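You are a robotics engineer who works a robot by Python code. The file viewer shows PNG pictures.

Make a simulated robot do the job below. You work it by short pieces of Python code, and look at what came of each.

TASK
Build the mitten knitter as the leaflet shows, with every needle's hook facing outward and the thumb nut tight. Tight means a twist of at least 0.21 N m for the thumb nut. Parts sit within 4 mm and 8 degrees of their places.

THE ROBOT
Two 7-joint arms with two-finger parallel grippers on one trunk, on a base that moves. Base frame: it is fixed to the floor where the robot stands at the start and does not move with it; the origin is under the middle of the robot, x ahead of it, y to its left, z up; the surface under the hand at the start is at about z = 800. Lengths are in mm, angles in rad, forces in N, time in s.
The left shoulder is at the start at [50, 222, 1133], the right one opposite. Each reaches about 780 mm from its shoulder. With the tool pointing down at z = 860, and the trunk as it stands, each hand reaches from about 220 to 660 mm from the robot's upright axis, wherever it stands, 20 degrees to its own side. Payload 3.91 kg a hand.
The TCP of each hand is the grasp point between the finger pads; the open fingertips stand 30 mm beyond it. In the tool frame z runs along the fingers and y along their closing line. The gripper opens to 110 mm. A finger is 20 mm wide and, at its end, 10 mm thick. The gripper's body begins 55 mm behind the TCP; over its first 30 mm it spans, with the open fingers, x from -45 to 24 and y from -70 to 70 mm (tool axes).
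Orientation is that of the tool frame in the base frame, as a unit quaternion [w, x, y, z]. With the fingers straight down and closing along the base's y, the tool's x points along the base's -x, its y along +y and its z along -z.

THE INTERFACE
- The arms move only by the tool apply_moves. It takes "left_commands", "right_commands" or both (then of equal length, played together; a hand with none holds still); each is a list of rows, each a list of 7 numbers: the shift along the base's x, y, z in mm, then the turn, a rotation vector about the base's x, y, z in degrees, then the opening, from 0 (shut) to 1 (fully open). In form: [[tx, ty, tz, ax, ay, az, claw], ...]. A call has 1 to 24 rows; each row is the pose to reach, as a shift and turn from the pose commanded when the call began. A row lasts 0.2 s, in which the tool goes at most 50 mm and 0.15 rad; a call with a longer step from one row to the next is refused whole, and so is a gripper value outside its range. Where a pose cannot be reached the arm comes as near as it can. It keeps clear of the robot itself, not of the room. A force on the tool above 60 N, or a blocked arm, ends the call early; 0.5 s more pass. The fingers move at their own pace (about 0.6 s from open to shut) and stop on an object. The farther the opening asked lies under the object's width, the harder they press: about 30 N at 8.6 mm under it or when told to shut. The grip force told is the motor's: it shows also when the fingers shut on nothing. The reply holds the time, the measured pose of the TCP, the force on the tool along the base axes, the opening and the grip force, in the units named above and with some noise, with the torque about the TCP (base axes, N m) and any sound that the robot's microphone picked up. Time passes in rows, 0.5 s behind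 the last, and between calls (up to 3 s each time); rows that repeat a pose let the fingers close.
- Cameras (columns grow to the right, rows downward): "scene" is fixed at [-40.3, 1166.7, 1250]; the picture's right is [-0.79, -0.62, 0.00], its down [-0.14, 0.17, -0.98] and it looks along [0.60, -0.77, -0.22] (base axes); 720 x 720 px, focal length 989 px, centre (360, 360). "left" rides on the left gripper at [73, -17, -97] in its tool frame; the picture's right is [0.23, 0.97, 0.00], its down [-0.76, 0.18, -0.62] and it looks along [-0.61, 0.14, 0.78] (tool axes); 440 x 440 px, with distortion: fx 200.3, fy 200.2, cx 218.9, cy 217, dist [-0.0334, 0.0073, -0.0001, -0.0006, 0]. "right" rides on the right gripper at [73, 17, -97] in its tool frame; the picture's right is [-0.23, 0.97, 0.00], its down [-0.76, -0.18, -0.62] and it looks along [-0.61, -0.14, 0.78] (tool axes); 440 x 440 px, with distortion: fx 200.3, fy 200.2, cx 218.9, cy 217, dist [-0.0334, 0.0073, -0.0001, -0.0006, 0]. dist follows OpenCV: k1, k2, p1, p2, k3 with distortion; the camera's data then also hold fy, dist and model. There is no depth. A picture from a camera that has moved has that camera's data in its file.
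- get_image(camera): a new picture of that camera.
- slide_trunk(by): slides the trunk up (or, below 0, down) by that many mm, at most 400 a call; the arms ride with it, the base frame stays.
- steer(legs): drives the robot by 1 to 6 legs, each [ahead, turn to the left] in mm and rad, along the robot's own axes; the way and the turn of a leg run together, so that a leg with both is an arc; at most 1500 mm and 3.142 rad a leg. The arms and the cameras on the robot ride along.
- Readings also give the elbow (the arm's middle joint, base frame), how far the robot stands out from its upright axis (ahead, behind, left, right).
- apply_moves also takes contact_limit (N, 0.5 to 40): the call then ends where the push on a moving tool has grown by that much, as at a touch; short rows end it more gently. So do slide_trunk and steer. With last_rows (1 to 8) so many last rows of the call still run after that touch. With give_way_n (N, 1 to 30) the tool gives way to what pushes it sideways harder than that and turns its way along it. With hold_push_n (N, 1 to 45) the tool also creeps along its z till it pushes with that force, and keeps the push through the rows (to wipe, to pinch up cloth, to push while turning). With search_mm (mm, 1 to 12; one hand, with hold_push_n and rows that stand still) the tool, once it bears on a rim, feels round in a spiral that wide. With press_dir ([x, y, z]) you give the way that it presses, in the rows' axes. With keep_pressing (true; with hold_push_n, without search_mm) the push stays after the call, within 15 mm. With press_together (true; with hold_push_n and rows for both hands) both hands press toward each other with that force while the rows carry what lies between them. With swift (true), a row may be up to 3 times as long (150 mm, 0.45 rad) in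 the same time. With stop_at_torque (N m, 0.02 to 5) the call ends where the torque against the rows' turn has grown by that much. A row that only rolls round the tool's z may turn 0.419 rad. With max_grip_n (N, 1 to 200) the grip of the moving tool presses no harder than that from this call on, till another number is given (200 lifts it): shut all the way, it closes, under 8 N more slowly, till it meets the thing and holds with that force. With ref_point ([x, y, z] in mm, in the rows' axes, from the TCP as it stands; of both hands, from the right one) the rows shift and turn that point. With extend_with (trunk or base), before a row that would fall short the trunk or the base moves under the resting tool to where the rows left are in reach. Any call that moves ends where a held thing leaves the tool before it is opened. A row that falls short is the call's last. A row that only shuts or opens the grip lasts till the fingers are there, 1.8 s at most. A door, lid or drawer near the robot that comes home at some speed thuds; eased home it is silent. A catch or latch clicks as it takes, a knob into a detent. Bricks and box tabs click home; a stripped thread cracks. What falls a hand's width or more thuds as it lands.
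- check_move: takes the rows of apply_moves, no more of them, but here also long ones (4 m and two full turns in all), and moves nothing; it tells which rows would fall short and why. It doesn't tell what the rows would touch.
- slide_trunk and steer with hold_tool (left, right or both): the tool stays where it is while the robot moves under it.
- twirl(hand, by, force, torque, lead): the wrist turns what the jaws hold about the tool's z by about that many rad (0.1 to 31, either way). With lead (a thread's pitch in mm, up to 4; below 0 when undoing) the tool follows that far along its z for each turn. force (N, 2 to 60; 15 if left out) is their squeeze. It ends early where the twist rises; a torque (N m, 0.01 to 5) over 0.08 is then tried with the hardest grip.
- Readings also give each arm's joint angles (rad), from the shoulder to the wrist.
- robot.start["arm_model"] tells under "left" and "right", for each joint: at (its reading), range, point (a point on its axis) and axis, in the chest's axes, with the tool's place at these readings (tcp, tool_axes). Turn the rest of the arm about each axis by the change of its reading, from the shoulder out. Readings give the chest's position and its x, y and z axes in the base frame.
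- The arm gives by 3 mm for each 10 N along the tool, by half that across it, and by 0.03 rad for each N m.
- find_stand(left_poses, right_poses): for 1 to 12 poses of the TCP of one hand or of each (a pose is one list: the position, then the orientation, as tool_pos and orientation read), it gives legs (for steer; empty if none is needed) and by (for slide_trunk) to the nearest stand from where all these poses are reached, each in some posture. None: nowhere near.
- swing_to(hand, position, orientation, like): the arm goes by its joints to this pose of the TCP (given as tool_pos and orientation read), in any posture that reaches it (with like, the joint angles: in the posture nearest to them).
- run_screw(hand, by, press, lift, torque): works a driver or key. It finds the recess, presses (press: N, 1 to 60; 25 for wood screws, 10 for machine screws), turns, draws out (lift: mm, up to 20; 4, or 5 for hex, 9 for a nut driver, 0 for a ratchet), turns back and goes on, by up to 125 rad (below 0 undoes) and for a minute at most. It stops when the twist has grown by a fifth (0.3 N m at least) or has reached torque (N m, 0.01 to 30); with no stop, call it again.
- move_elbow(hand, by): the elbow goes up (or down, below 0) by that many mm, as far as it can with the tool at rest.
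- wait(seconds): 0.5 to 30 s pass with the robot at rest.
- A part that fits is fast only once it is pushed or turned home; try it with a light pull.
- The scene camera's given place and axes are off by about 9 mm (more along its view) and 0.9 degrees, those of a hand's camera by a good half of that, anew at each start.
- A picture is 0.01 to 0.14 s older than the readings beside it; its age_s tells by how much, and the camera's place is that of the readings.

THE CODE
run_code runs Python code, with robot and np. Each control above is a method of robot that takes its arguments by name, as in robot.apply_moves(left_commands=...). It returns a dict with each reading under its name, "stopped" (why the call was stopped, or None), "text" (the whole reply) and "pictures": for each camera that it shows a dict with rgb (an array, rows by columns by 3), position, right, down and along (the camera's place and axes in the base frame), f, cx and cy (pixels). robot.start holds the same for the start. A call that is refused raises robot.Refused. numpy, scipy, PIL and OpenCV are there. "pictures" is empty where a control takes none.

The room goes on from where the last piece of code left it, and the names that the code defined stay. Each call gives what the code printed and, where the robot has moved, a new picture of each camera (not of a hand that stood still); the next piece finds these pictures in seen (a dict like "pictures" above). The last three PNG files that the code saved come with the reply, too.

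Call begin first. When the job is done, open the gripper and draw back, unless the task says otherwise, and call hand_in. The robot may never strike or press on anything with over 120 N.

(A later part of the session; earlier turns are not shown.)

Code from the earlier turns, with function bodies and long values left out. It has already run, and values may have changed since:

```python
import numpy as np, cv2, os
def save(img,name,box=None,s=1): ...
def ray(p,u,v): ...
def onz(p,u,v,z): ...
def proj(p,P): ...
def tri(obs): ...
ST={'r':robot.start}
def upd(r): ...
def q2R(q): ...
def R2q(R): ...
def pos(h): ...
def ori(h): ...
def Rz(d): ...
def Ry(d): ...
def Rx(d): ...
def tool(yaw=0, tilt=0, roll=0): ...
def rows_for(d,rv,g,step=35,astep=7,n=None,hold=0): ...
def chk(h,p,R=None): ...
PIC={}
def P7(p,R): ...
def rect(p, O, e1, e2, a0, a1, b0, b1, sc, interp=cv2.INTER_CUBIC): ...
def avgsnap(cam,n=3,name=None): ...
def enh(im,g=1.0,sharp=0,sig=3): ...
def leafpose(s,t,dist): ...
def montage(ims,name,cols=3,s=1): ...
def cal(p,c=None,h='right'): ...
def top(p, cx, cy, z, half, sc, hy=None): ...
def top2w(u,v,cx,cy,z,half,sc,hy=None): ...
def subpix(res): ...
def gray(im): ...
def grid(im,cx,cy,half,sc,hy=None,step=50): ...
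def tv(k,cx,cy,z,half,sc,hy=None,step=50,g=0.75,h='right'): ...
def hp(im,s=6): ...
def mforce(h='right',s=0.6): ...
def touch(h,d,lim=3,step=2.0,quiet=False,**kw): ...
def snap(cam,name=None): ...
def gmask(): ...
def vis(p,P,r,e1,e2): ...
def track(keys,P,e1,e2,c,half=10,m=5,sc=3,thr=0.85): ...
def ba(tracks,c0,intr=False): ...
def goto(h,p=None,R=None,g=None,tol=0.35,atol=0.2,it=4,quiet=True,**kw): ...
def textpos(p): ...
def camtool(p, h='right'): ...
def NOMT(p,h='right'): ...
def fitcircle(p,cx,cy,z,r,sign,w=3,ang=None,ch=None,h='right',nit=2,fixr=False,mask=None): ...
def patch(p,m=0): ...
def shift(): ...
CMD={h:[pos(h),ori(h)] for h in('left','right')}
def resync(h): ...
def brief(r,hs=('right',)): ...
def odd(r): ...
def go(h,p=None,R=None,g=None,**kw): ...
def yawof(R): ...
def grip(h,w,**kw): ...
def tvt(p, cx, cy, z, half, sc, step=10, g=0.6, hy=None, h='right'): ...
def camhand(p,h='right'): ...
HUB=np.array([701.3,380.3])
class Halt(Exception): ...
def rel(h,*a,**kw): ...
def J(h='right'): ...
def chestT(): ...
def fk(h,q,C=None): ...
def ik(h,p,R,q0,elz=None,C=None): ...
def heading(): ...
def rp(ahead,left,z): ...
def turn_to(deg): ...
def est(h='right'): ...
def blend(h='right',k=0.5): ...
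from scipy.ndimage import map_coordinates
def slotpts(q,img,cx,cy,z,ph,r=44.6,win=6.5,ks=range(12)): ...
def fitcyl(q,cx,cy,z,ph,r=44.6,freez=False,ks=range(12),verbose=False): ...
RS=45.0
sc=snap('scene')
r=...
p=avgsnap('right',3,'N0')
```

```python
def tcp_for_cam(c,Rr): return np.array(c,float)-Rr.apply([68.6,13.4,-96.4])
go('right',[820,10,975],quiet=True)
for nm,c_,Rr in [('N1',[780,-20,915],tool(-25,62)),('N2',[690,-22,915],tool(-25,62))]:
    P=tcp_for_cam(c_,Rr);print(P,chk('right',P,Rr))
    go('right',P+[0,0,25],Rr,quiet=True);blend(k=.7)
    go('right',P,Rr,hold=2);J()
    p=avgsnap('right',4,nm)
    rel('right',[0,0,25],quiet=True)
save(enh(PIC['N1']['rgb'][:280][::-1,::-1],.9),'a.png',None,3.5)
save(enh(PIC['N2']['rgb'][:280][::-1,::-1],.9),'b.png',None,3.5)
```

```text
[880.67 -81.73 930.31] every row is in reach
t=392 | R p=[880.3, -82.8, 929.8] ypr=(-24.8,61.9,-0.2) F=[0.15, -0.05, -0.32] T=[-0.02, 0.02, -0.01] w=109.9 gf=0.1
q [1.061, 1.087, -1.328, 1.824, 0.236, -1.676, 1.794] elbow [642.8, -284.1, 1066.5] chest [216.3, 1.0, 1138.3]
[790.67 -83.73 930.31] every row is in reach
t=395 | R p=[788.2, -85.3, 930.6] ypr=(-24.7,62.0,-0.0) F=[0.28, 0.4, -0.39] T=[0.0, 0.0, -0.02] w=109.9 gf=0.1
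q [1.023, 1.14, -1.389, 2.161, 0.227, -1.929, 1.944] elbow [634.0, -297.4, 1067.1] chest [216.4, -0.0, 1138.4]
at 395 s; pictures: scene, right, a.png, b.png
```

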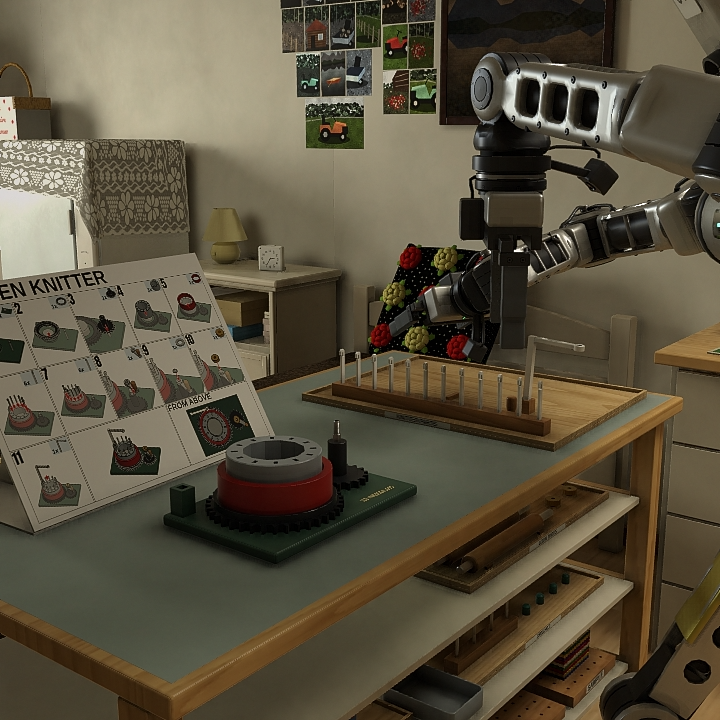

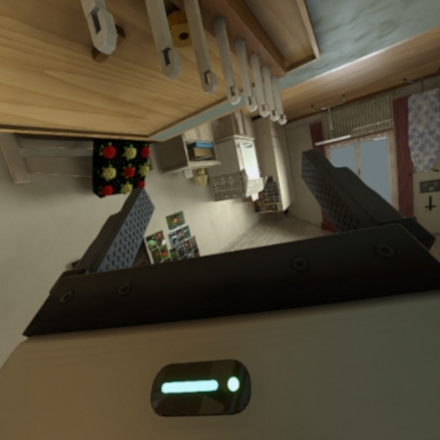

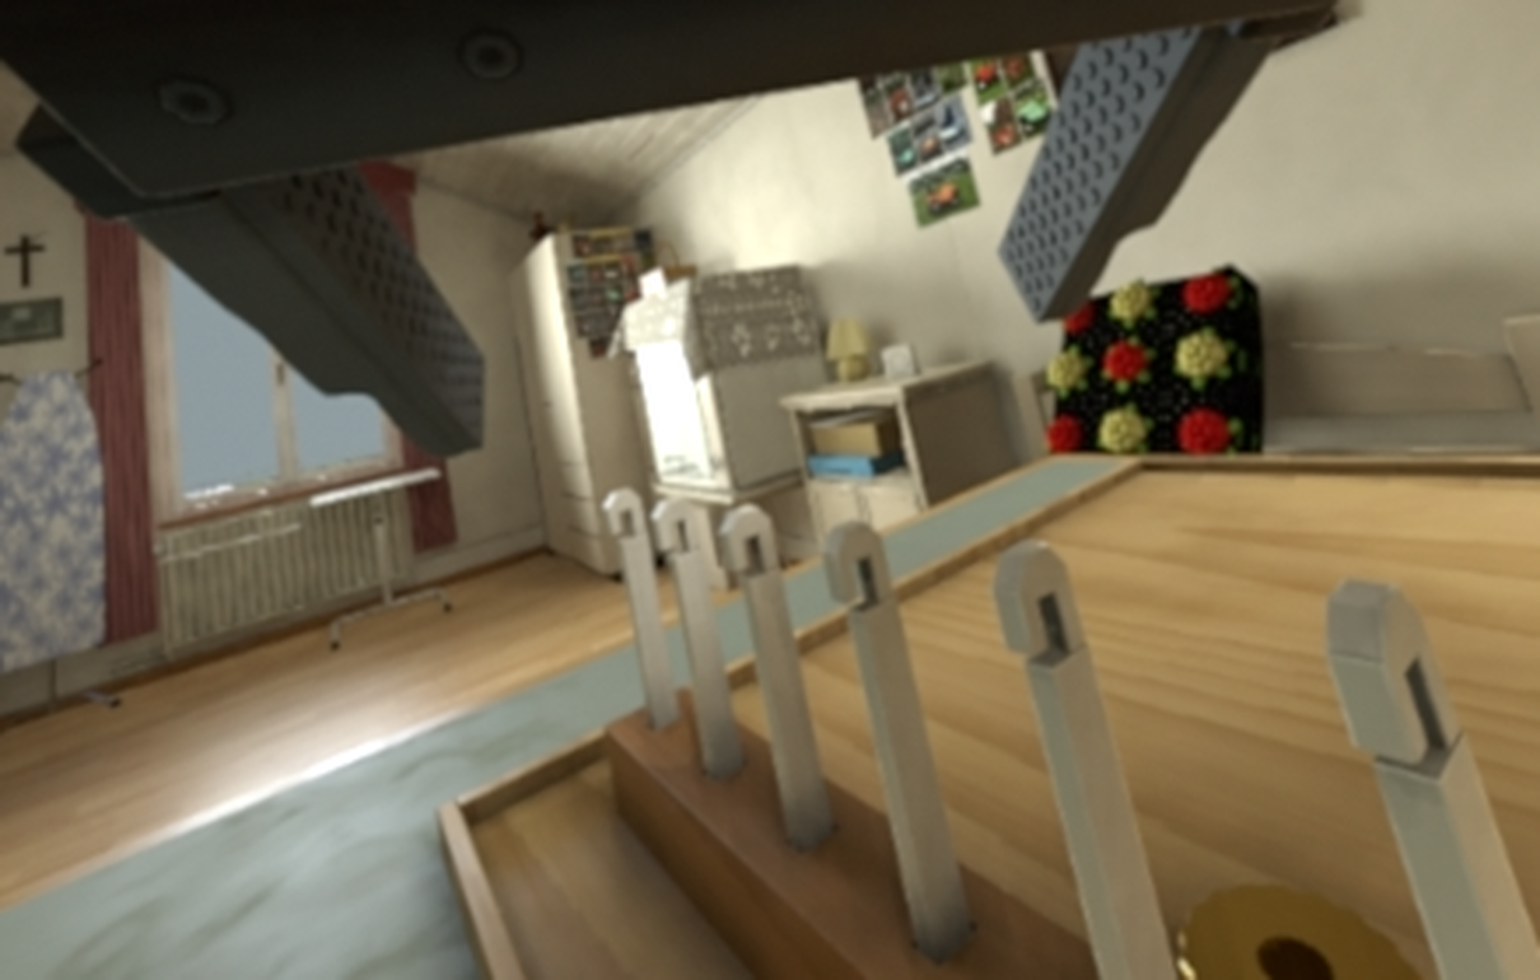

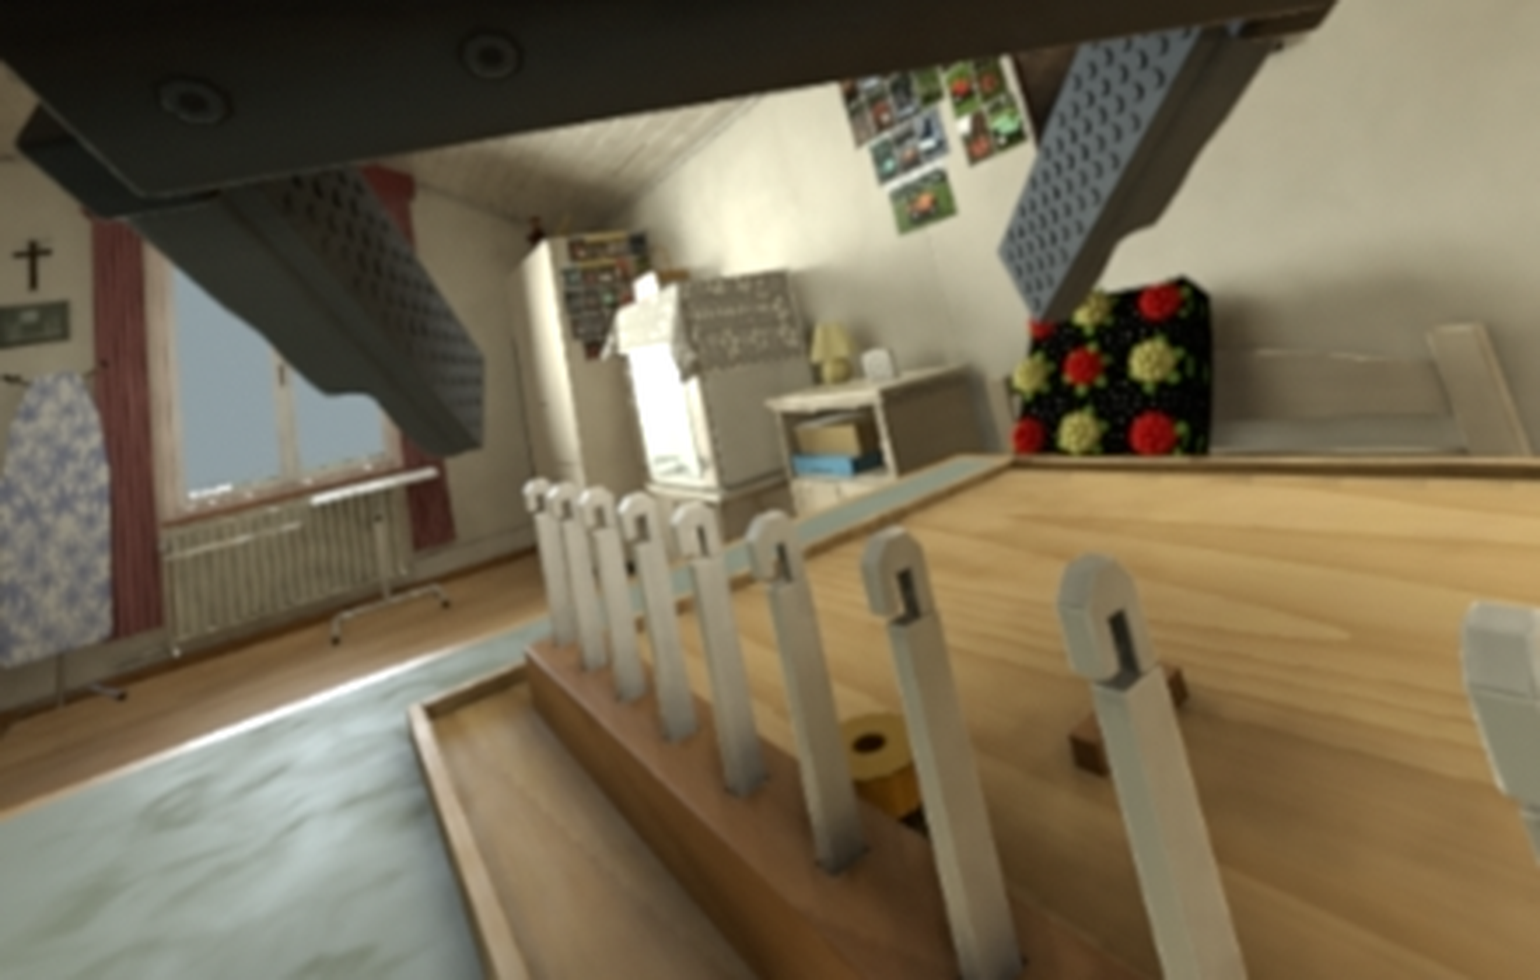

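```python
def fl(k,a,b): return (cal(PIC[k]),439.5-a/3.5,279.5-b/3.5)
def nf(k,a,b): return (cal(PIC[k]),a/3.5-.5,b/3.5-.5)
print('base9',tri([fl('N1',942,942),fl('N2',680,735),nf('N0',405,196)]))
print('base10',tri([fl('N1',810,838),fl('N2',630,696),nf('N0',262,255)]))
print('top9',tri([fl('N1',853,525),fl('N2',636,494),nf('N0',212,195)]))
print('top8',tri([fl('N1',1025,545),fl('N2',692,503),nf('N0',440,105)]))
ims=[]
for k,x0,y0 in [('N1',845.5,-80),('N1',879,-79),('N2',778.5,-82.5)]:
    im=enh(rect(cal(PIC[k]),[x0-1.7,y0,0],[0,-1,0],[0,0,1],-15,15,815,895,12),.9)
    for z in range(820,895,5): cv2.putText(im,str(z),(0,(895-z)*12+4),0,.4,(255,0,0));cv2.line(im,(30,(895-z)*12),(360,(895-z)*12),(255,0,0) if z%10==0 else (0,200,255),1)
    for y in range(-10,11,5): cv2.line(im,((15+y)*12,0),((15+y)*12,960),(0,200,255),1)
    ims.append(im)
montage(ims,'a.png',3)
montage([tv('N0',880,-80,826,110,4,hy=30,step=10,g=.9),tv('N0',880,-80,880,110,4,hy=30,step=10,g=.9),tv('T0',700,-85,826,110,4,hy=30,step=10,g=.9),tv('T0',700,-85,880,110,4,hy=30,step=10,g=.9),tv('P2',700,-85,826,110,4,hy=30,step=10,g=.9),tv('P2',700,-85,880,110,4,hy=30,step=10,g=.9)],'b.png',6)
```

```text
base9 (array([871.89, -84.17, 828.85]), [array([-1.8, -2.9]), array([0.4, 0.9]), array([-0.8,  0.2])])
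base10 (array([903.61, -82.73, 829.4 ]), [array([-0.8, -2. ]), array([0.2, 0.9]), array([-0.5,  0.2])])
top9 (array([872.46, -84.23, 886.09]), [array([ 0.3, -0.6]), array([0.1, 0.3]), array([-0.1, -0.7])])
top8 (array([840.68, -85.31, 886.09]), [array([-0.1, -1.8]), array([0.7, 0.7]), array([-0.2, -2.2])])
at 395 s; pictures: a.png, b.png
```

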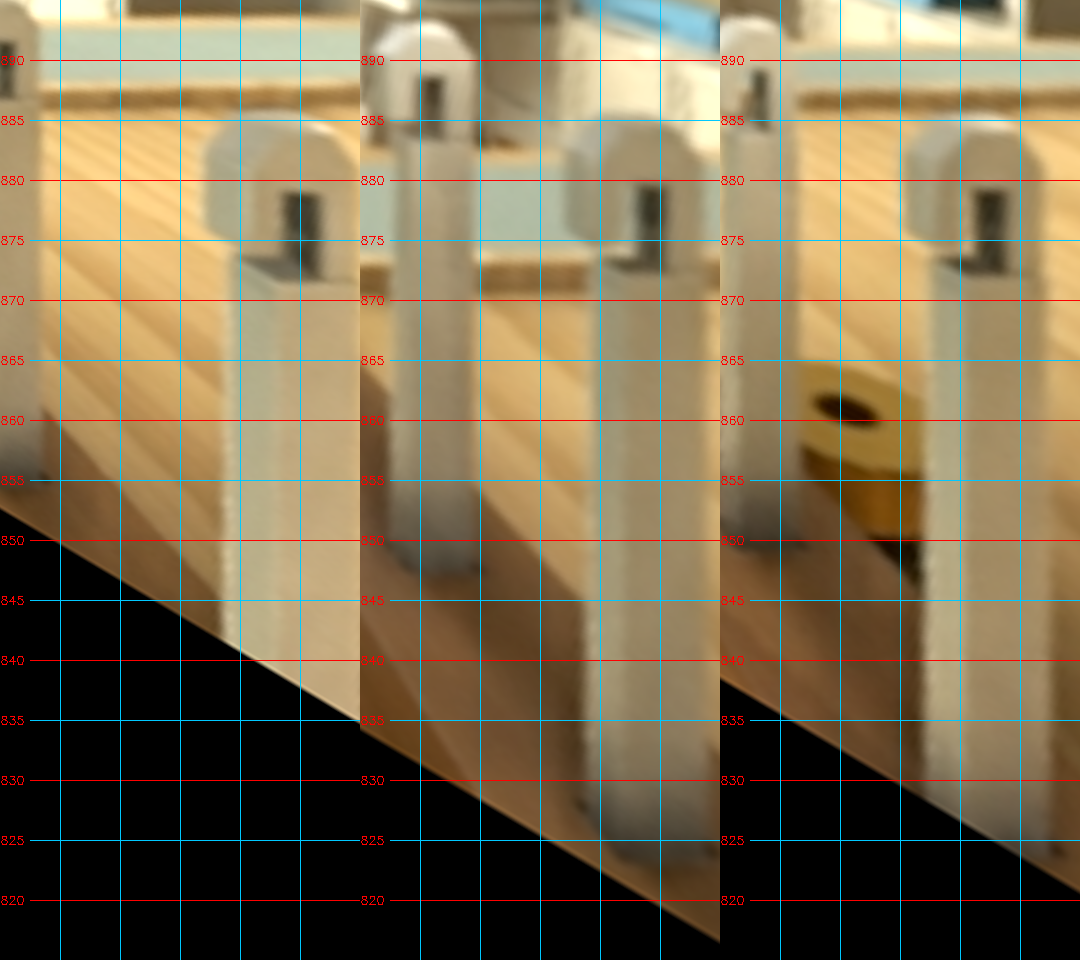

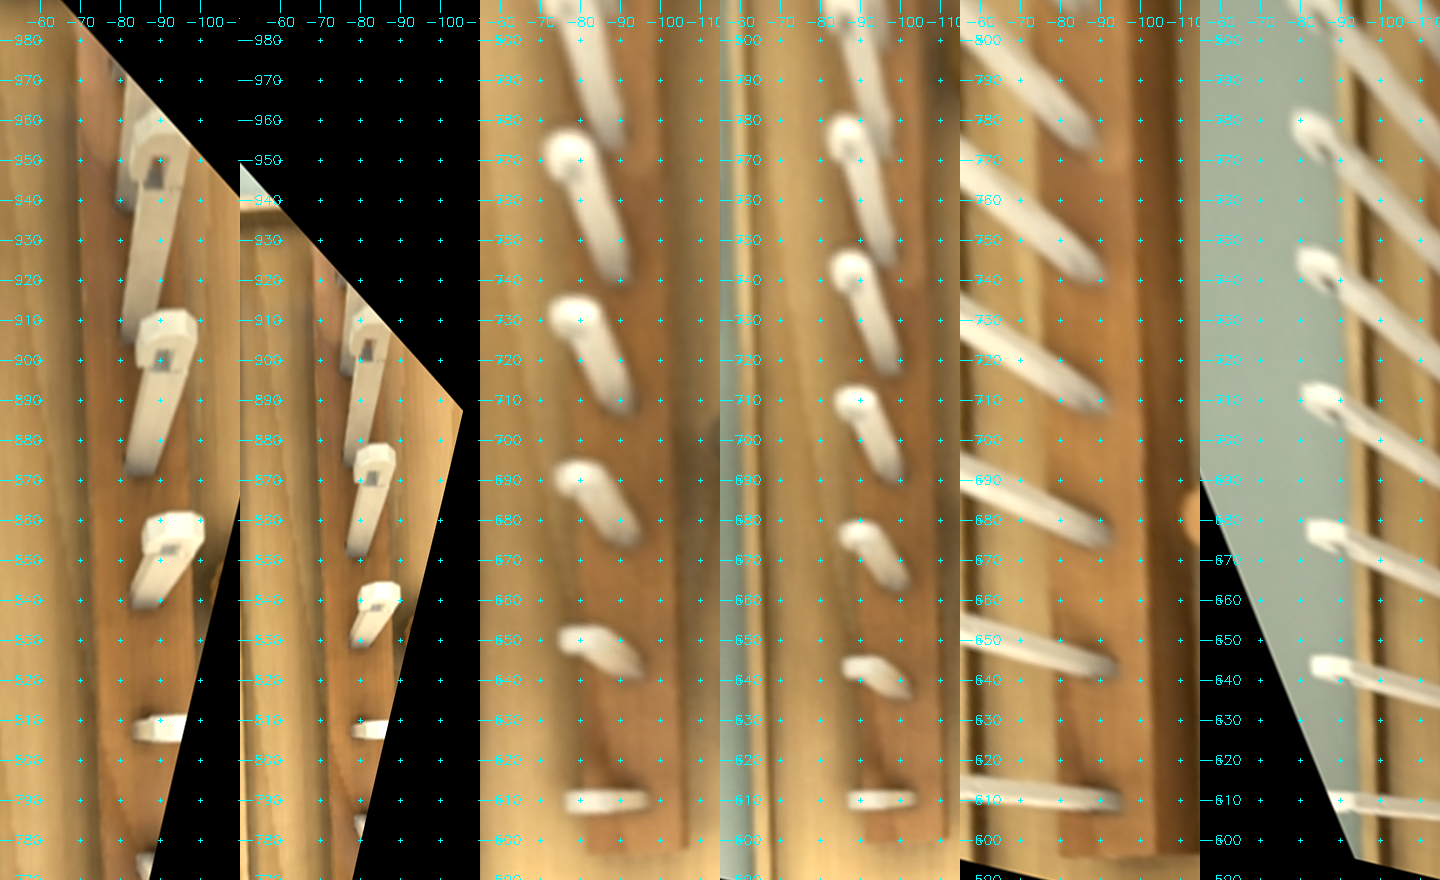

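```python
NX=609.8+32.95*np.arange(12);NY=-92.6+0.030*(NX-610);print(NX,NY)
go('right',[800,-60,985],tool(0,20),quiet=True)
i=7
go('right',[NX[i],NY[i],975],tool(91.7,0),g=16/110,quiet=True);print(blend(k=.7))
go('right',[NX[i],NY[i],927],hold=2,step=15);print(blend(k=.5));J()
p=avgsnap('right',3,'N3')
def side(p,X,z0=-100,z1=10,hy=25,sc=9,g=.8):
    im=enh(rect(camhand(p),[X,0,0],[0,-1,0],[0,0,1],-hy,hy,z0,z1,sc),g);im=np.ascontiguousarray(im)
    for z in range(int(np.ceil(z0/10)*10),z1,10): cv2.putText(im,str(z),(0,(z1-z)*sc+4),0,.4,(0,255,255));cv2.line(im,(30,(z1-z)*sc),(45,(z1-z)*sc),(0,255,255),1);cv2.drawMarker(im,(hy*sc,(z1-z)*sc),(255,0,0),0,7,1)
    return im
montage([side(p,-3.5,-110,0),tvt(p,-10,0,886-est()[2],55,9,hy=25,step=5,g=.8),tvt(p,-10,0,828.5-est()[2],55,9,hy=25,step=5,g=.8)],'a.png',3)
```

```text
[609.8  642.75 675.7  708.65 741.6  774.55 807.5  840.45 873.4  906.35 939.3  972.25] [-92.61 -91.62 -90.63 -89.64 -88.65 -87.66 -86.67 -85.69 -84.7  -83.71 -82.72 -81.73]
[ 1.16  1.96 -0.04]
t=402 | R p=[841.1, -87.1, 925.1] ypr=(91.6,-0.1,0.1) F=[0.34, 0.25, -0.25] T=[-0.03, 0.02, 0.03] w=15.9 gf=0.1
[ 0.35 -1.24 -1.52]
q [1.204, 1.152, -1.148, 1.466, 1.417, -1.641, -0.714] elbow [644.3, -295.9, 1096.4] chest [217.0, 0.8, 1139.9]
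at 402 s; pictures: scene, right, a.png
```

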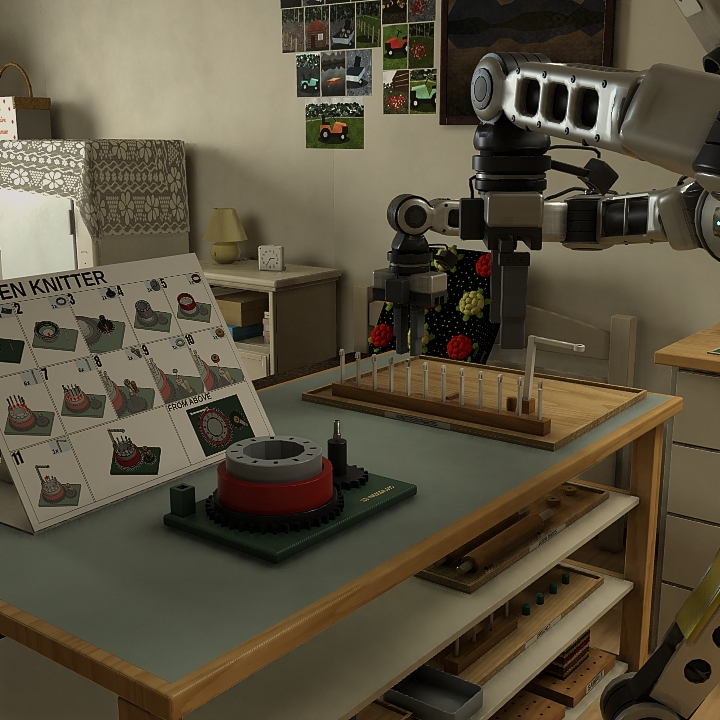

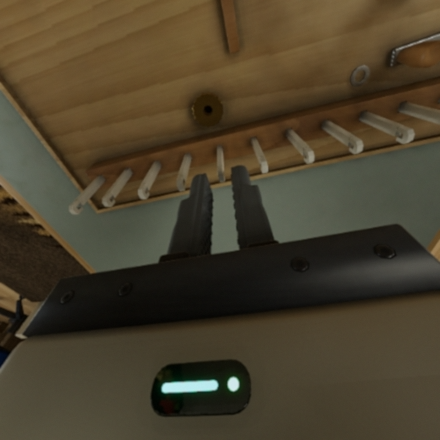

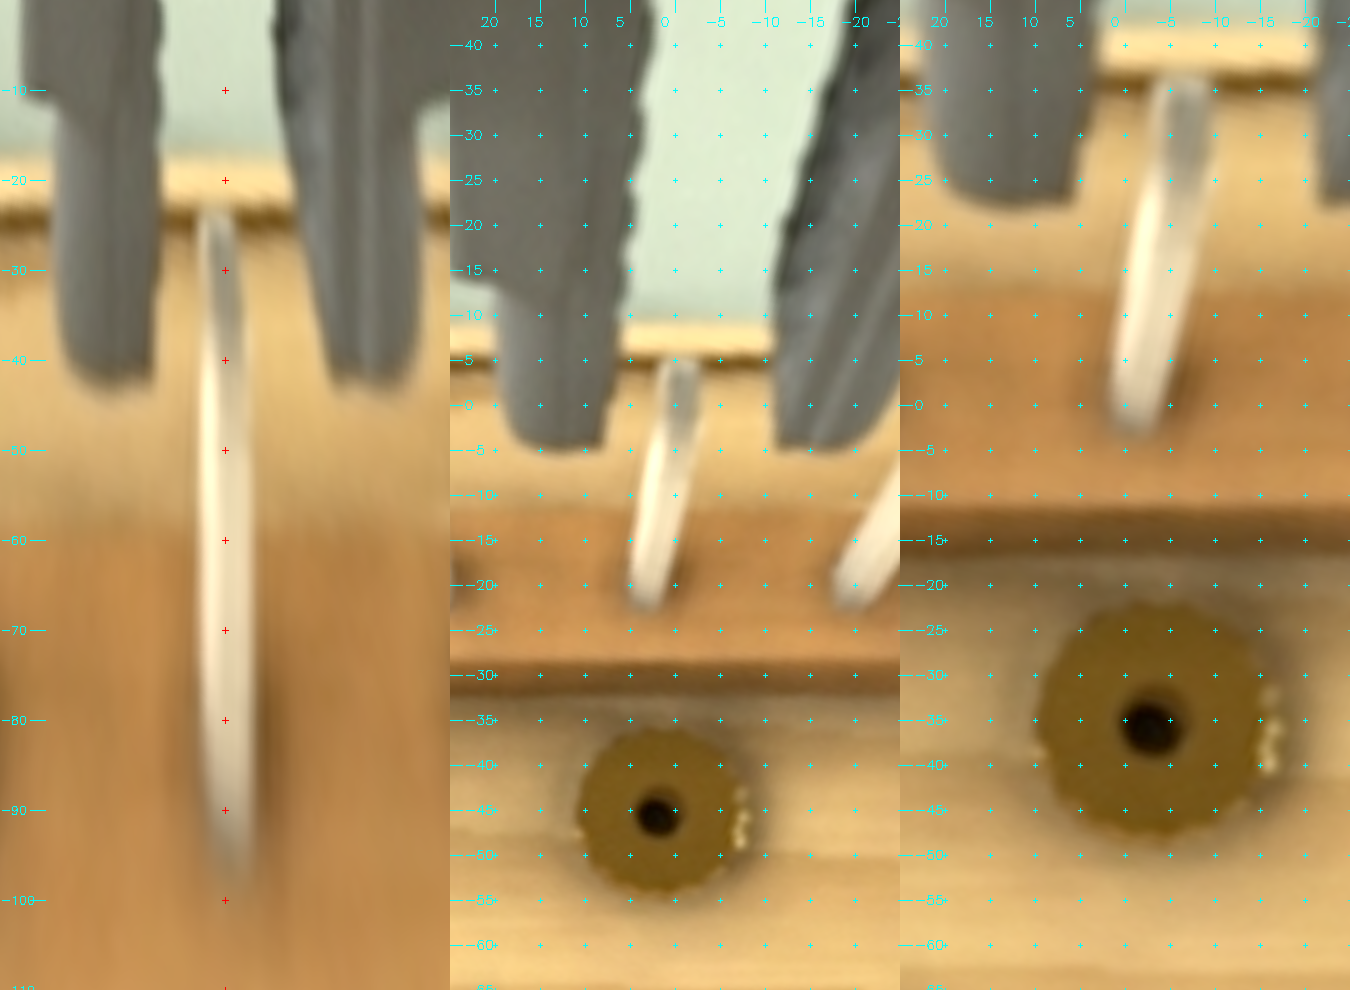

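```python
def band(p,X,zs,hy=7):
    q=camhand(p);ys=np.arange(-hy,hy+.01,.1);img=np.asarray(p['rgb'],np.float32)[...,2]
    P=np.array([[X,y,z] for z in zs for y in ys]);uv=proj(q,P)
    g=map_coordinates(img,[uv[:,1],uv[:,0]],order=3).reshape(len(zs),-1).mean(0)
    from scipy.ndimage import gaussian_filter1d
    d=gaussian_filter1d(g,3,order=1);a=d.argmax();b=d.argmin()
    return (ys[a]+ys[b])/2,ys[b]-ys[a]
print(band(p,-3.5,np.arange(-80,-55)))
r=go('right',[NX[i],NY[i],889],step=4,contact_limit=3);print(est())
p=avgsnap('right',2,'N4');print(band(p,-3.5,np.arange(-55,-45)))
grip('right',0)
p=avgsnap('right',2,'N5');print(band(p,-3.5,np.arange(-55,-45)))
r=rel('right',[0,0,30],step=2,contact_limit=8)
print(mforce())
r=rel('right',[0,0,40],step=10,hold=1)
p=avgsnap('right',4,'N6')
montage([side(PIC[k],-3.5,-100,10) for k in('N4','N5','N6')],'a.png',3)
sc=snap('scene');u,v=proj(sc,[NX[i],NY[i],915])[0];save(enh(sc['rgb'],.7),'b.png',(int(u)-45,int(v)-55,int(u)+35,int(v)+45),9)
```

```text
(np.float64(-0.15000000000002434), np.float64(5.69999999999998))
t=404 | R p=[838.8, -86.0, 890.6] ypr=(91.6,-0.1,0.1) F=[1.2, -0.1, -0.3] T=[0.0, 0.0, 0.02] w=15.9 gf=0.0
[838.84 -86.31 890.97]
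(np.float64(-2.0500000000000176), np.float64(5.299999999999981))
t=405 | R p=[837.3, -86.9, 889.9] ypr=(91.6,-0.0,-0.2) F=[1.59, 0.06, 0.2] T=[-0.03, -0.14, 0.01] w=3.2 gf=30.4
(np.float64(-0.3000000000000238), np.float64(5.399999999999981))
t=408 | R p=[840.0, -86.1, 920.6] ypr=(91.6,-0.1,0.1) F=[0.3, -0.6, 0.1] T=[0.02, -0.02, -0.01] w=3.2 gf=30.4
[ 0.13 -0.02 -0.63]
t=410 | R p=[839.8, -84.1, 961.0] ypr=(91.6,-0.1,0.1) F=[-0.5, 0.0, -0.2] T=[-0.01, 0.01, 0.01] w=3.2 gf=29.9
at 410 s; pictures: scene, right, a.png, b.png
```

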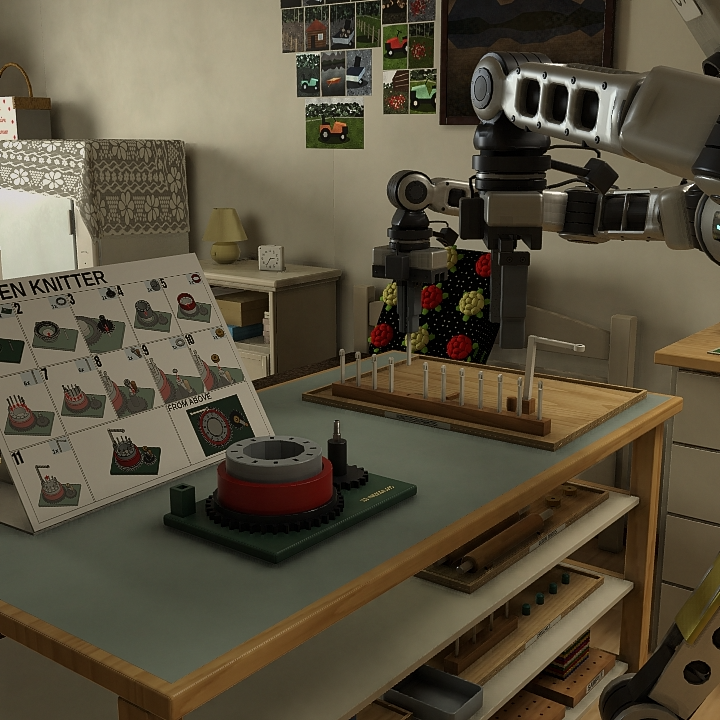

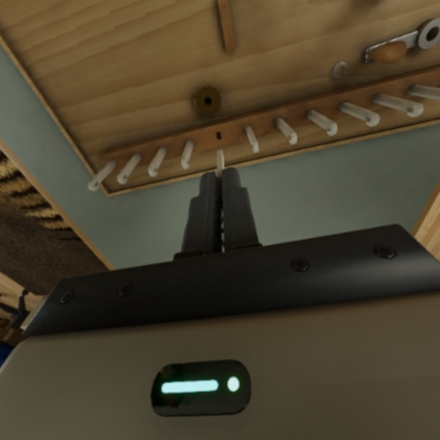

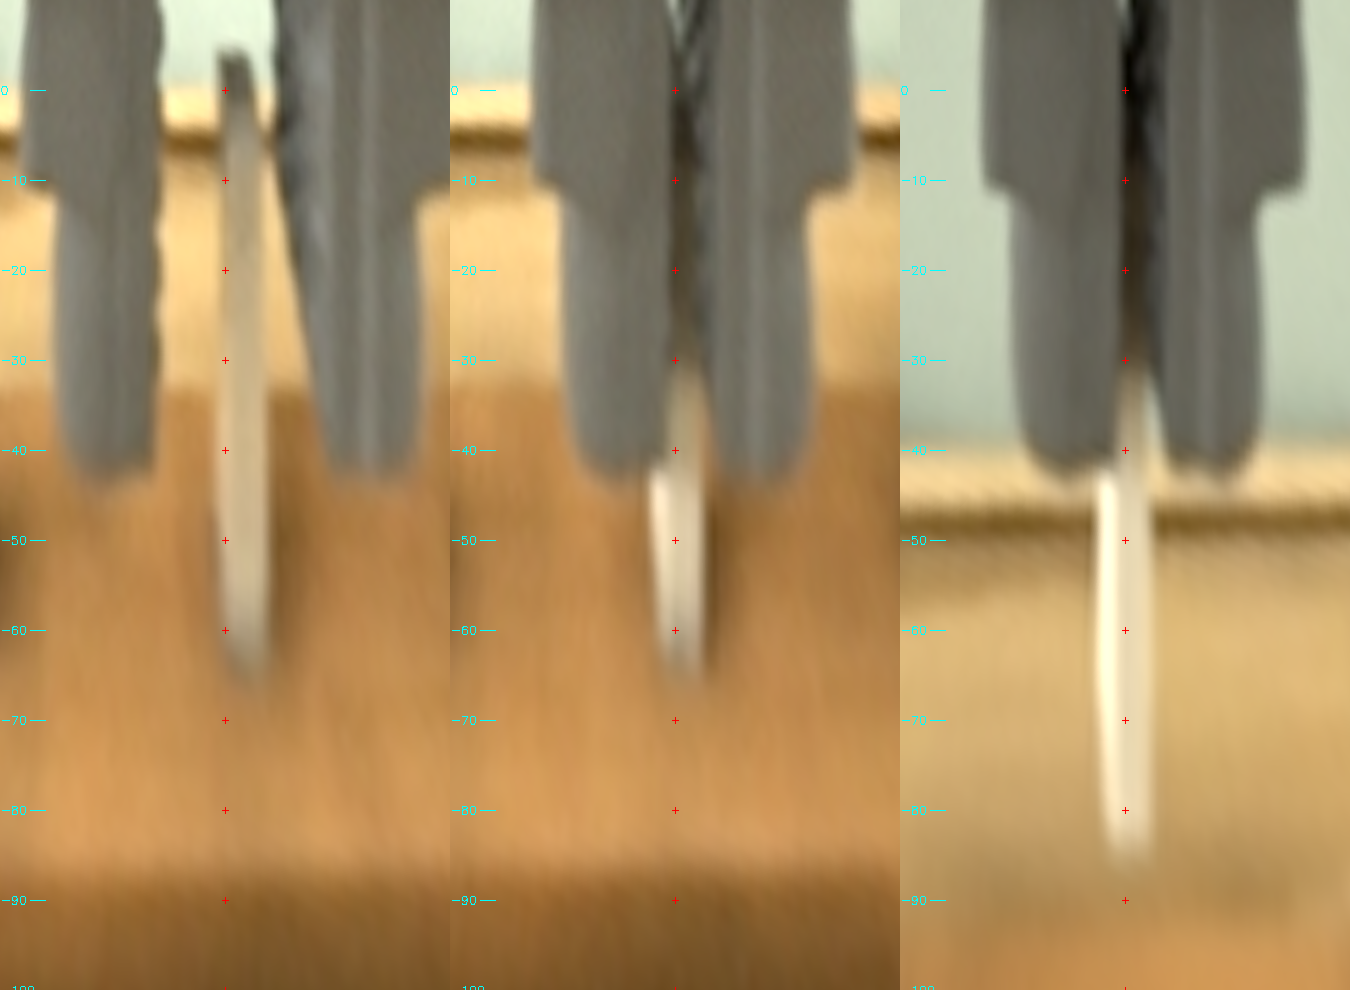

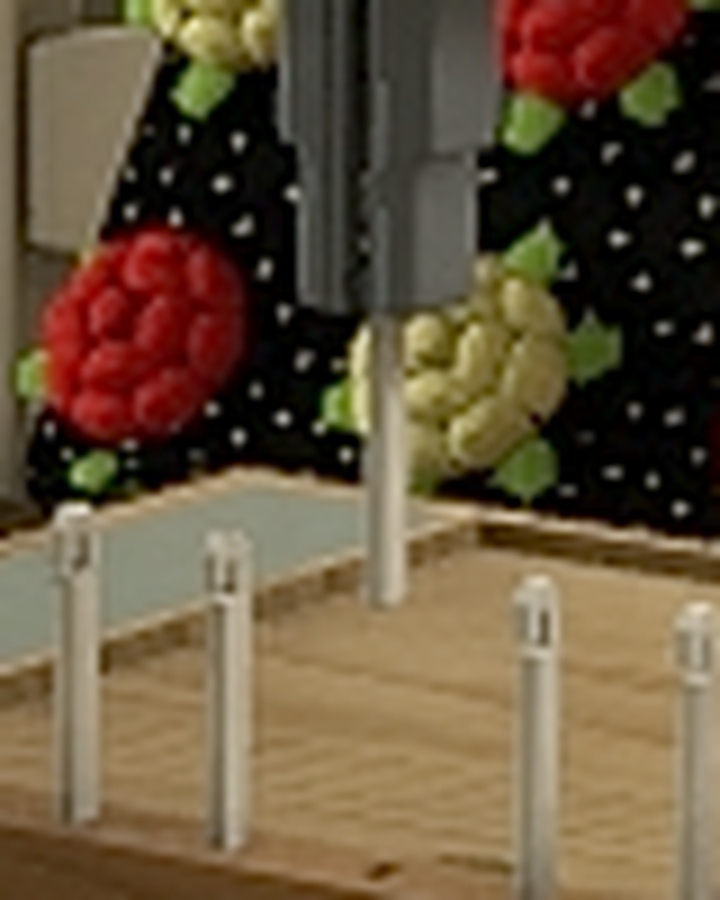

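```python
PH=15.5
def slotxy(th): return HUB+RS*np.array([np.cos(np.radians(th)),np.sin(np.radians(th))])
go('right',[NX[i],NY[i],1025],quiet=True)
go('right',rp(490,-160,1025),tool(50,0),quiet=True)
turn_to(64)
th=75.5;sx=slotxy(th)
go('right',[sx[0],sx[1],1005],tool(th,0),quiet=True,hold=1);print(blend(k=.7));J()
go('right',[sx[0],sx[1],975],step=10,hold=2);print(blend(k=.5));J()
p=avgsnap('right',4,'I0');f=fitcyl(camhand(p),-45,0,885-est()[2],0,r=RS,freez=True,verbose=True);print(f)
montage([tvt(p,-40,0,f[2],60,8,step=10,g=.9),tvt(p,0,0,f[2],15,32,step=5,g=1.2)],'a.png',2)
```

```text
heading 65.1 [216.8, 0.2, 1135.6] R [568.4, 378.1, 1025.2]
[ 1.48 -3.33 -0.07]
q [1.51, 0.503, -1.162, 0.89, 1.285, -1.826, 0.157] elbow [666.0, 144.0, 1127.2] chest [217.0, 0.2, 1135.6]
t=419 | R p=[710.6, 425.3, 975.0] ypr=(75.6,0.1,0.1) F=[0.0, 0.07, -0.21] T=[-0.02, 0.03, -0.01] w=3.2 gf=29.5
[-1.77  0.7   0.47]
q [1.457, 0.494, -1.164, 0.89, 1.267, -1.773, 0.161] elbow [662.8, 143.6, 1113.1] chest [216.9, 0.2, 1135.6]
[ 0  1  2  3  4  5  6  7  8  9 10 11] [[ 0.79 -0.05 -0.19 -0.18 -0.12  0.03  0.04  0.12  0.01  0.03  0.01 -0.  ]
 [ 0.34  0.01  0.05 -0.    0.06 -0.53  0.06 -0.02 -0.06 -0.01  0.01  0.02]]
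[-46.77  -1.74 -90.16  -0.06   0.22  12.  ]
at 419 s; pictures: scene, right, left, a.png
```

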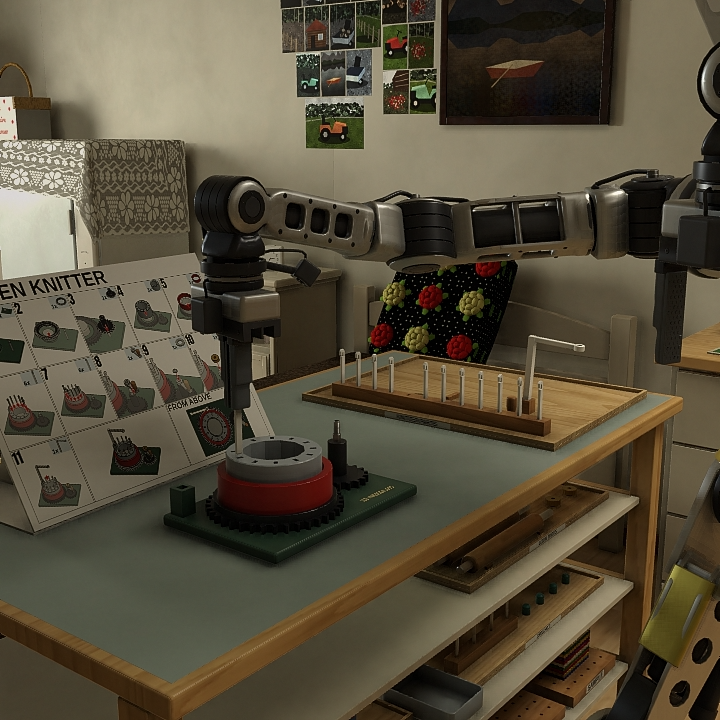

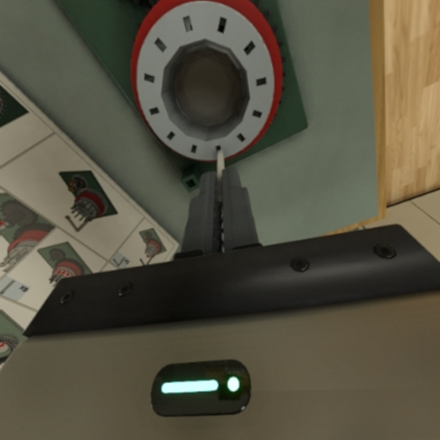

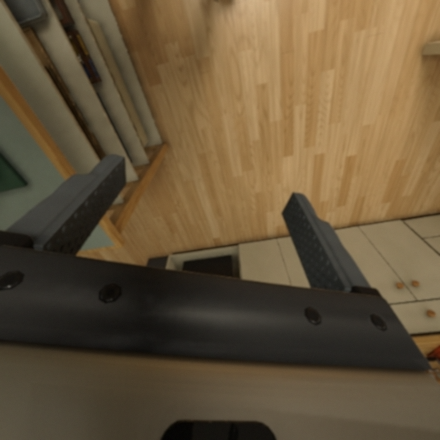

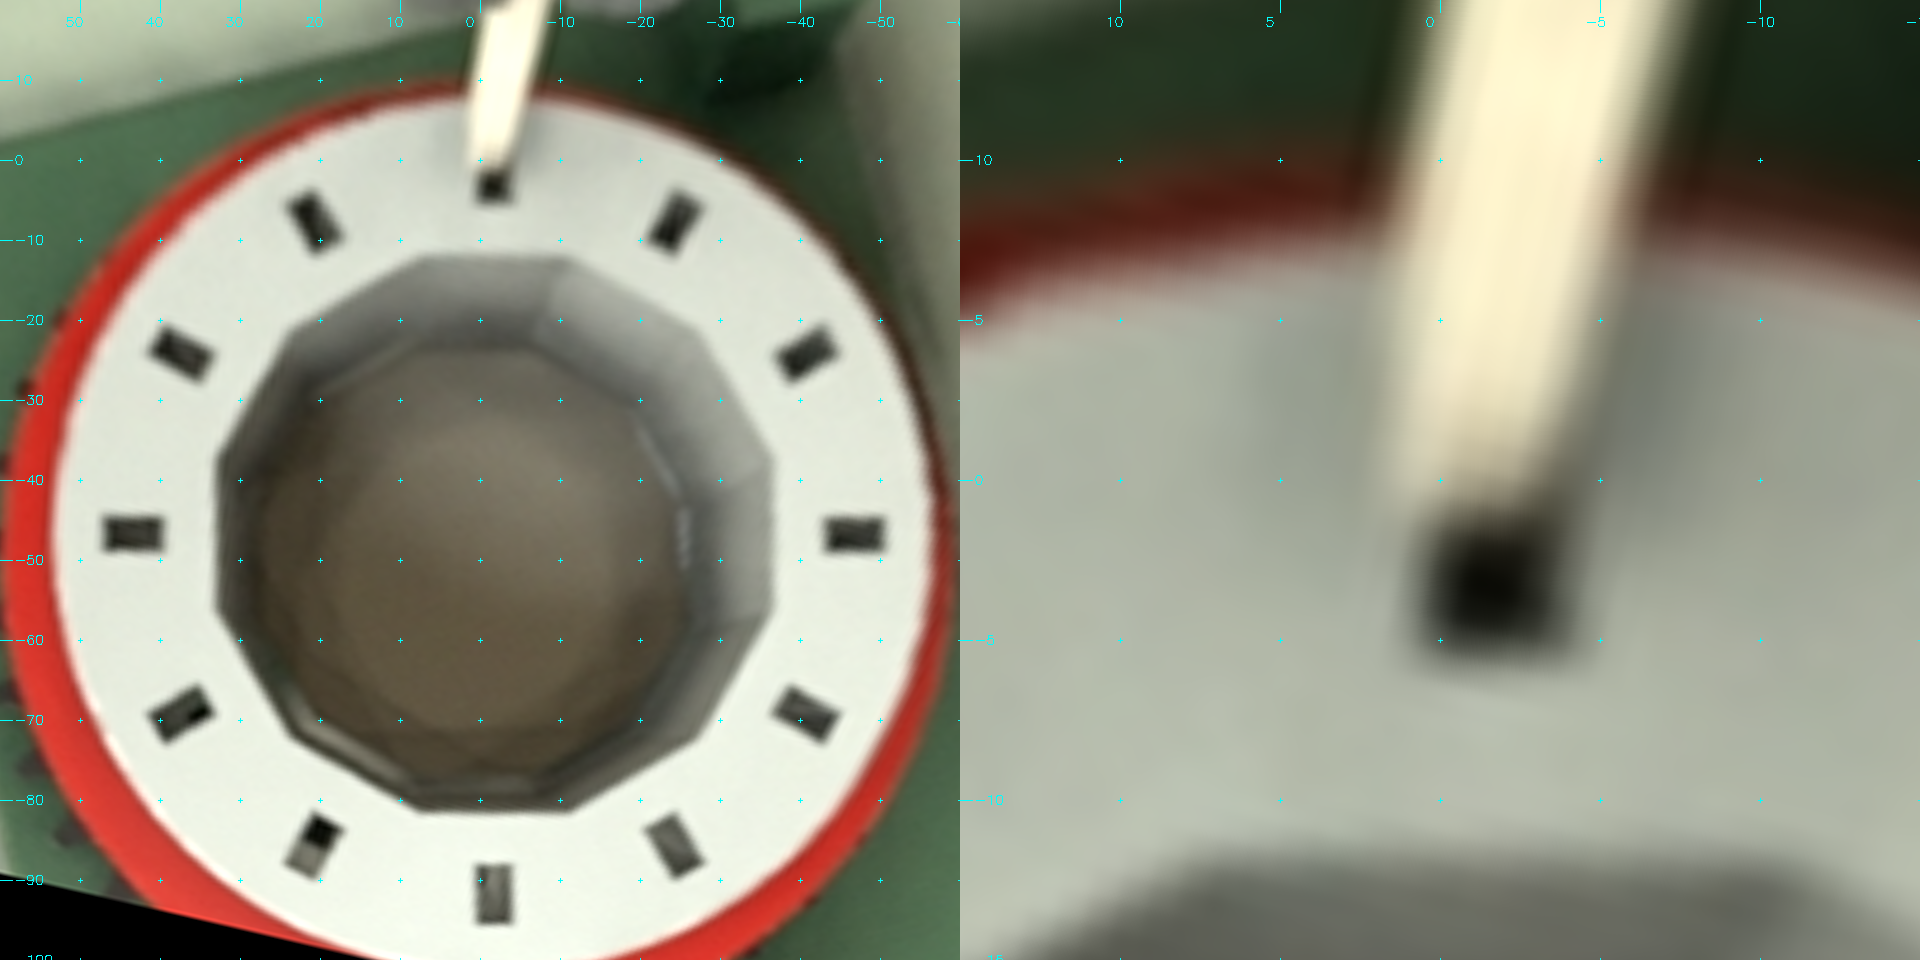

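```python
def slot_in_hand(zg,ks=range(1,12),n=2,mode='A',name=None):
    p=avgsnap('right',n,name);ch=camhand(p)
    if mode=='A':
        f=fitcyl(ch,-45,0,zg,0,r=RS,freez=True,ks=ks);a=np.radians(f[3])
    else:
        f=fitcyl(ch,45,0,zg,180,r=RS,freez=True,ks=ks);a=np.radians(f[3])
    return np.array([f[0]+RS*np.cos(a),f[1]+RS*np.sin(a),f[2]]),f,p
tip=np.array([0,-0.7,-84.])
def hmove(d,**kw): return rel('right',Rz(yawof(CMD['right'][1])).apply(d),**kw)
sl,f,p=slot_in_hand(-90);print(sl,f)
hmove([sl[0]-tip[0],sl[1]-tip[1],-3.5],step=2,quiet=True,hold=1)
for it in range(5):
    sl,f,p=slot_in_hand(sl[2]);e=sl-tip;print(it,e,f[3:],pos('right'))
    if np.hypot(*e[:2])<0.4: break
    hmove([e[0]*.8,e[1]*.8,0],quiet=True,hold=1)
r=rel('right',[0,0,-8],step=0.7,contact_limit=2);print(mforce(),ST['r']['right_torque'])
sl,f,p=slot_in_hand(sl[2]+3,name='I1');print(sl-tip,f[3:])
montage([tvt(p,0,0,f[2],15,25,step=5,g=1.2)],'a.png',1)
```

```text
[ -1.81  -1.73 -89.88] [-46.81  -1.69 -89.88  -0.05   0.1   11.  ]
0 [ 0.46 -0.03 -1.94] [-0.04  0.15 11.  ] [711.6 423.  972.4]
1 [-0.25  0.67 -1.84] [-0.03  0.13 11.  ] [711.4 422.  971.1]
2 [ 0.35 -0.   -2.01] [-0.04  0.17 11.  ] [711.8 422.7 970.9]
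t=424 | R p=[714.0, 424.2, 963.5] ypr=(75.6,-0.1,0.1) F=[-0.7, -1.2, 0.0] T=[-0.12, 0.04, -0.01] w=3.2 gf=29.8
[-0.16 -1.14  0.1 ] [-0.08, 0.0, -0.02]
[-0.34  0.69  5.58] [-0.12  0.16 11.  ]
at 424 s; pictures: scene, right, a.png
```

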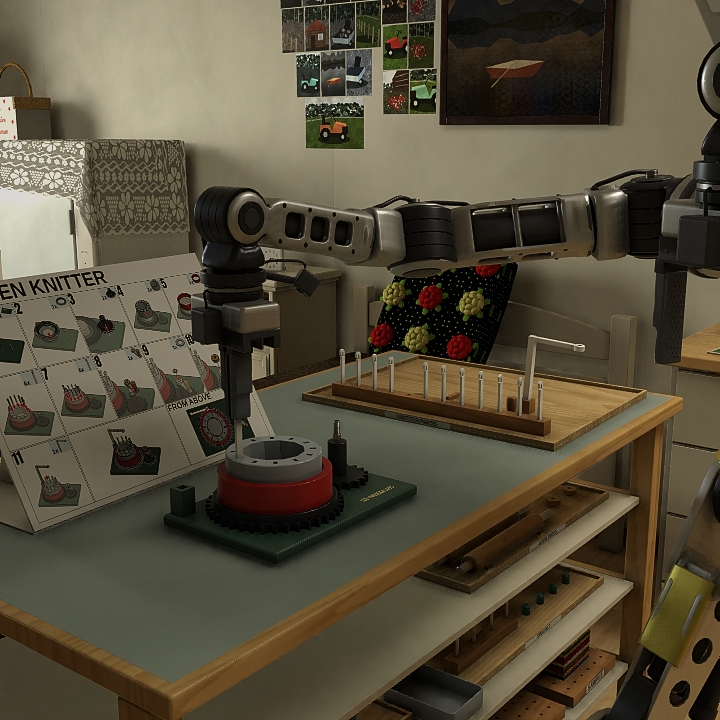

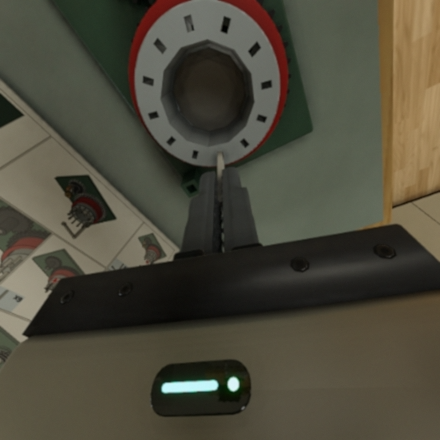

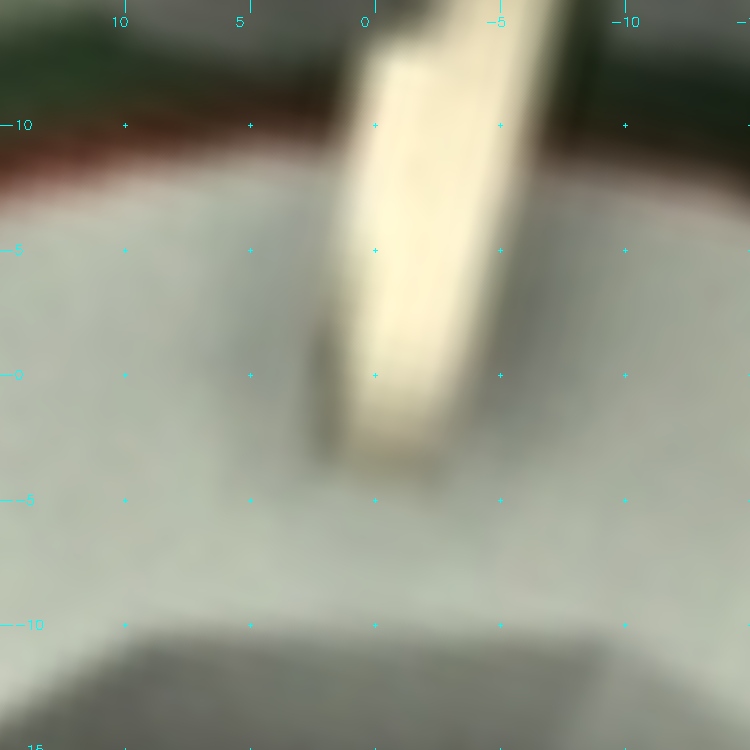

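```python
r=rel('right',[0,0,-44],step=2,contact_limit=4);print(mforce(),ST['r']['right_torque'])
sl,f,p=slot_in_hand(885-est()[2],name='I2');print(sl,sl-tip,f[3:])
```

```text
t=429 | R p=[711.6, 422.8, 927.4] ypr=(75.6,0.2,0.0) F=[0.6, -0.1, 0.1] T=[0.0, 0.03, -0.03] w=3.2 gf=29.9 || stopped in row 21 (right hand): the force on the tool changed by as much as was asked; the commanded pose now lies on the row's line, as far along as the tool got
[-0.29  0.17 -0.03] [0.0, -0.02, 0.03]
[  0.28  -0.23 -42.73] [ 0.28  0.47 41.27] [-0.14  0.06  9.  ]
at 430 s; pictures: scene, right
```

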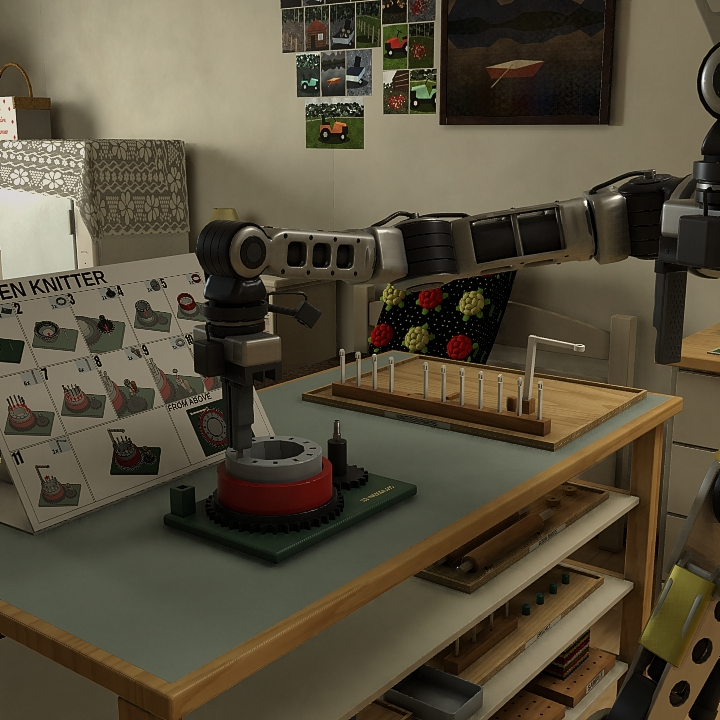

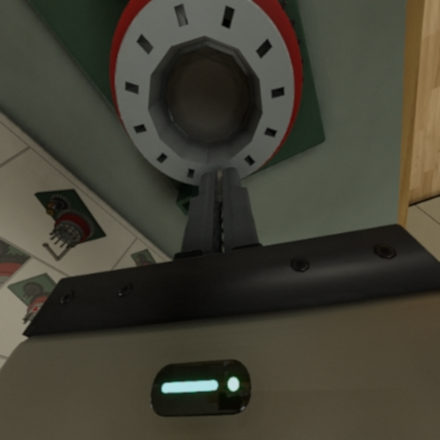

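```python
r=rel('right',[0,0,-7],step=0.7,contact_limit=12);print(mforce(),ST['r']['right_torque'])
sl,f,p=slot_in_hand(sl[2],name='I2');print(sl,sl-tip,f[3:])
grip('right',9)
r=rel('right',[0,0,35],step=4,contact_limit=3)
rel('right',[0,0,25],quiet=True,hold=1)
p=avgsnap('right',3,'I3')
sc=snap('scene');save(enh(sc['rgb'],.6),'b.png',(190,380,370,500),7)
```

```text
t=432 | R p=[711.6, 422.5, 927.3] ypr=(75.6,0.3,-0.2) F=[-1.5, -1.0, 11.4] T=[-0.1, 0.01, -0.03] w=3.2 gf=30.2
[ 0.21 -1.08 11.87] [-0.09, -0.01, -0.03]
[  0.38  -0.18 -42.49] [ 0.38  0.52 41.51] [-0.13  0.1   9.  ]
t=434 | R p=[712.1, 422.8, 927.4] ypr=(75.6,-0.0,0.0) F=[-0.19, 0.31, 0.06] T=[-0.01, -0.02, -0.01] w=8.6 gf=0.1
t=436 | R p=[713.2, 423.7, 954.3] ypr=(75.6,-0.0,0.2) F=[0.3, 0.6, 0.3] T=[0.01, -0.02, 0.02] w=8.6 gf=0.0
at 437 s; pictures: scene, right, b.png
```

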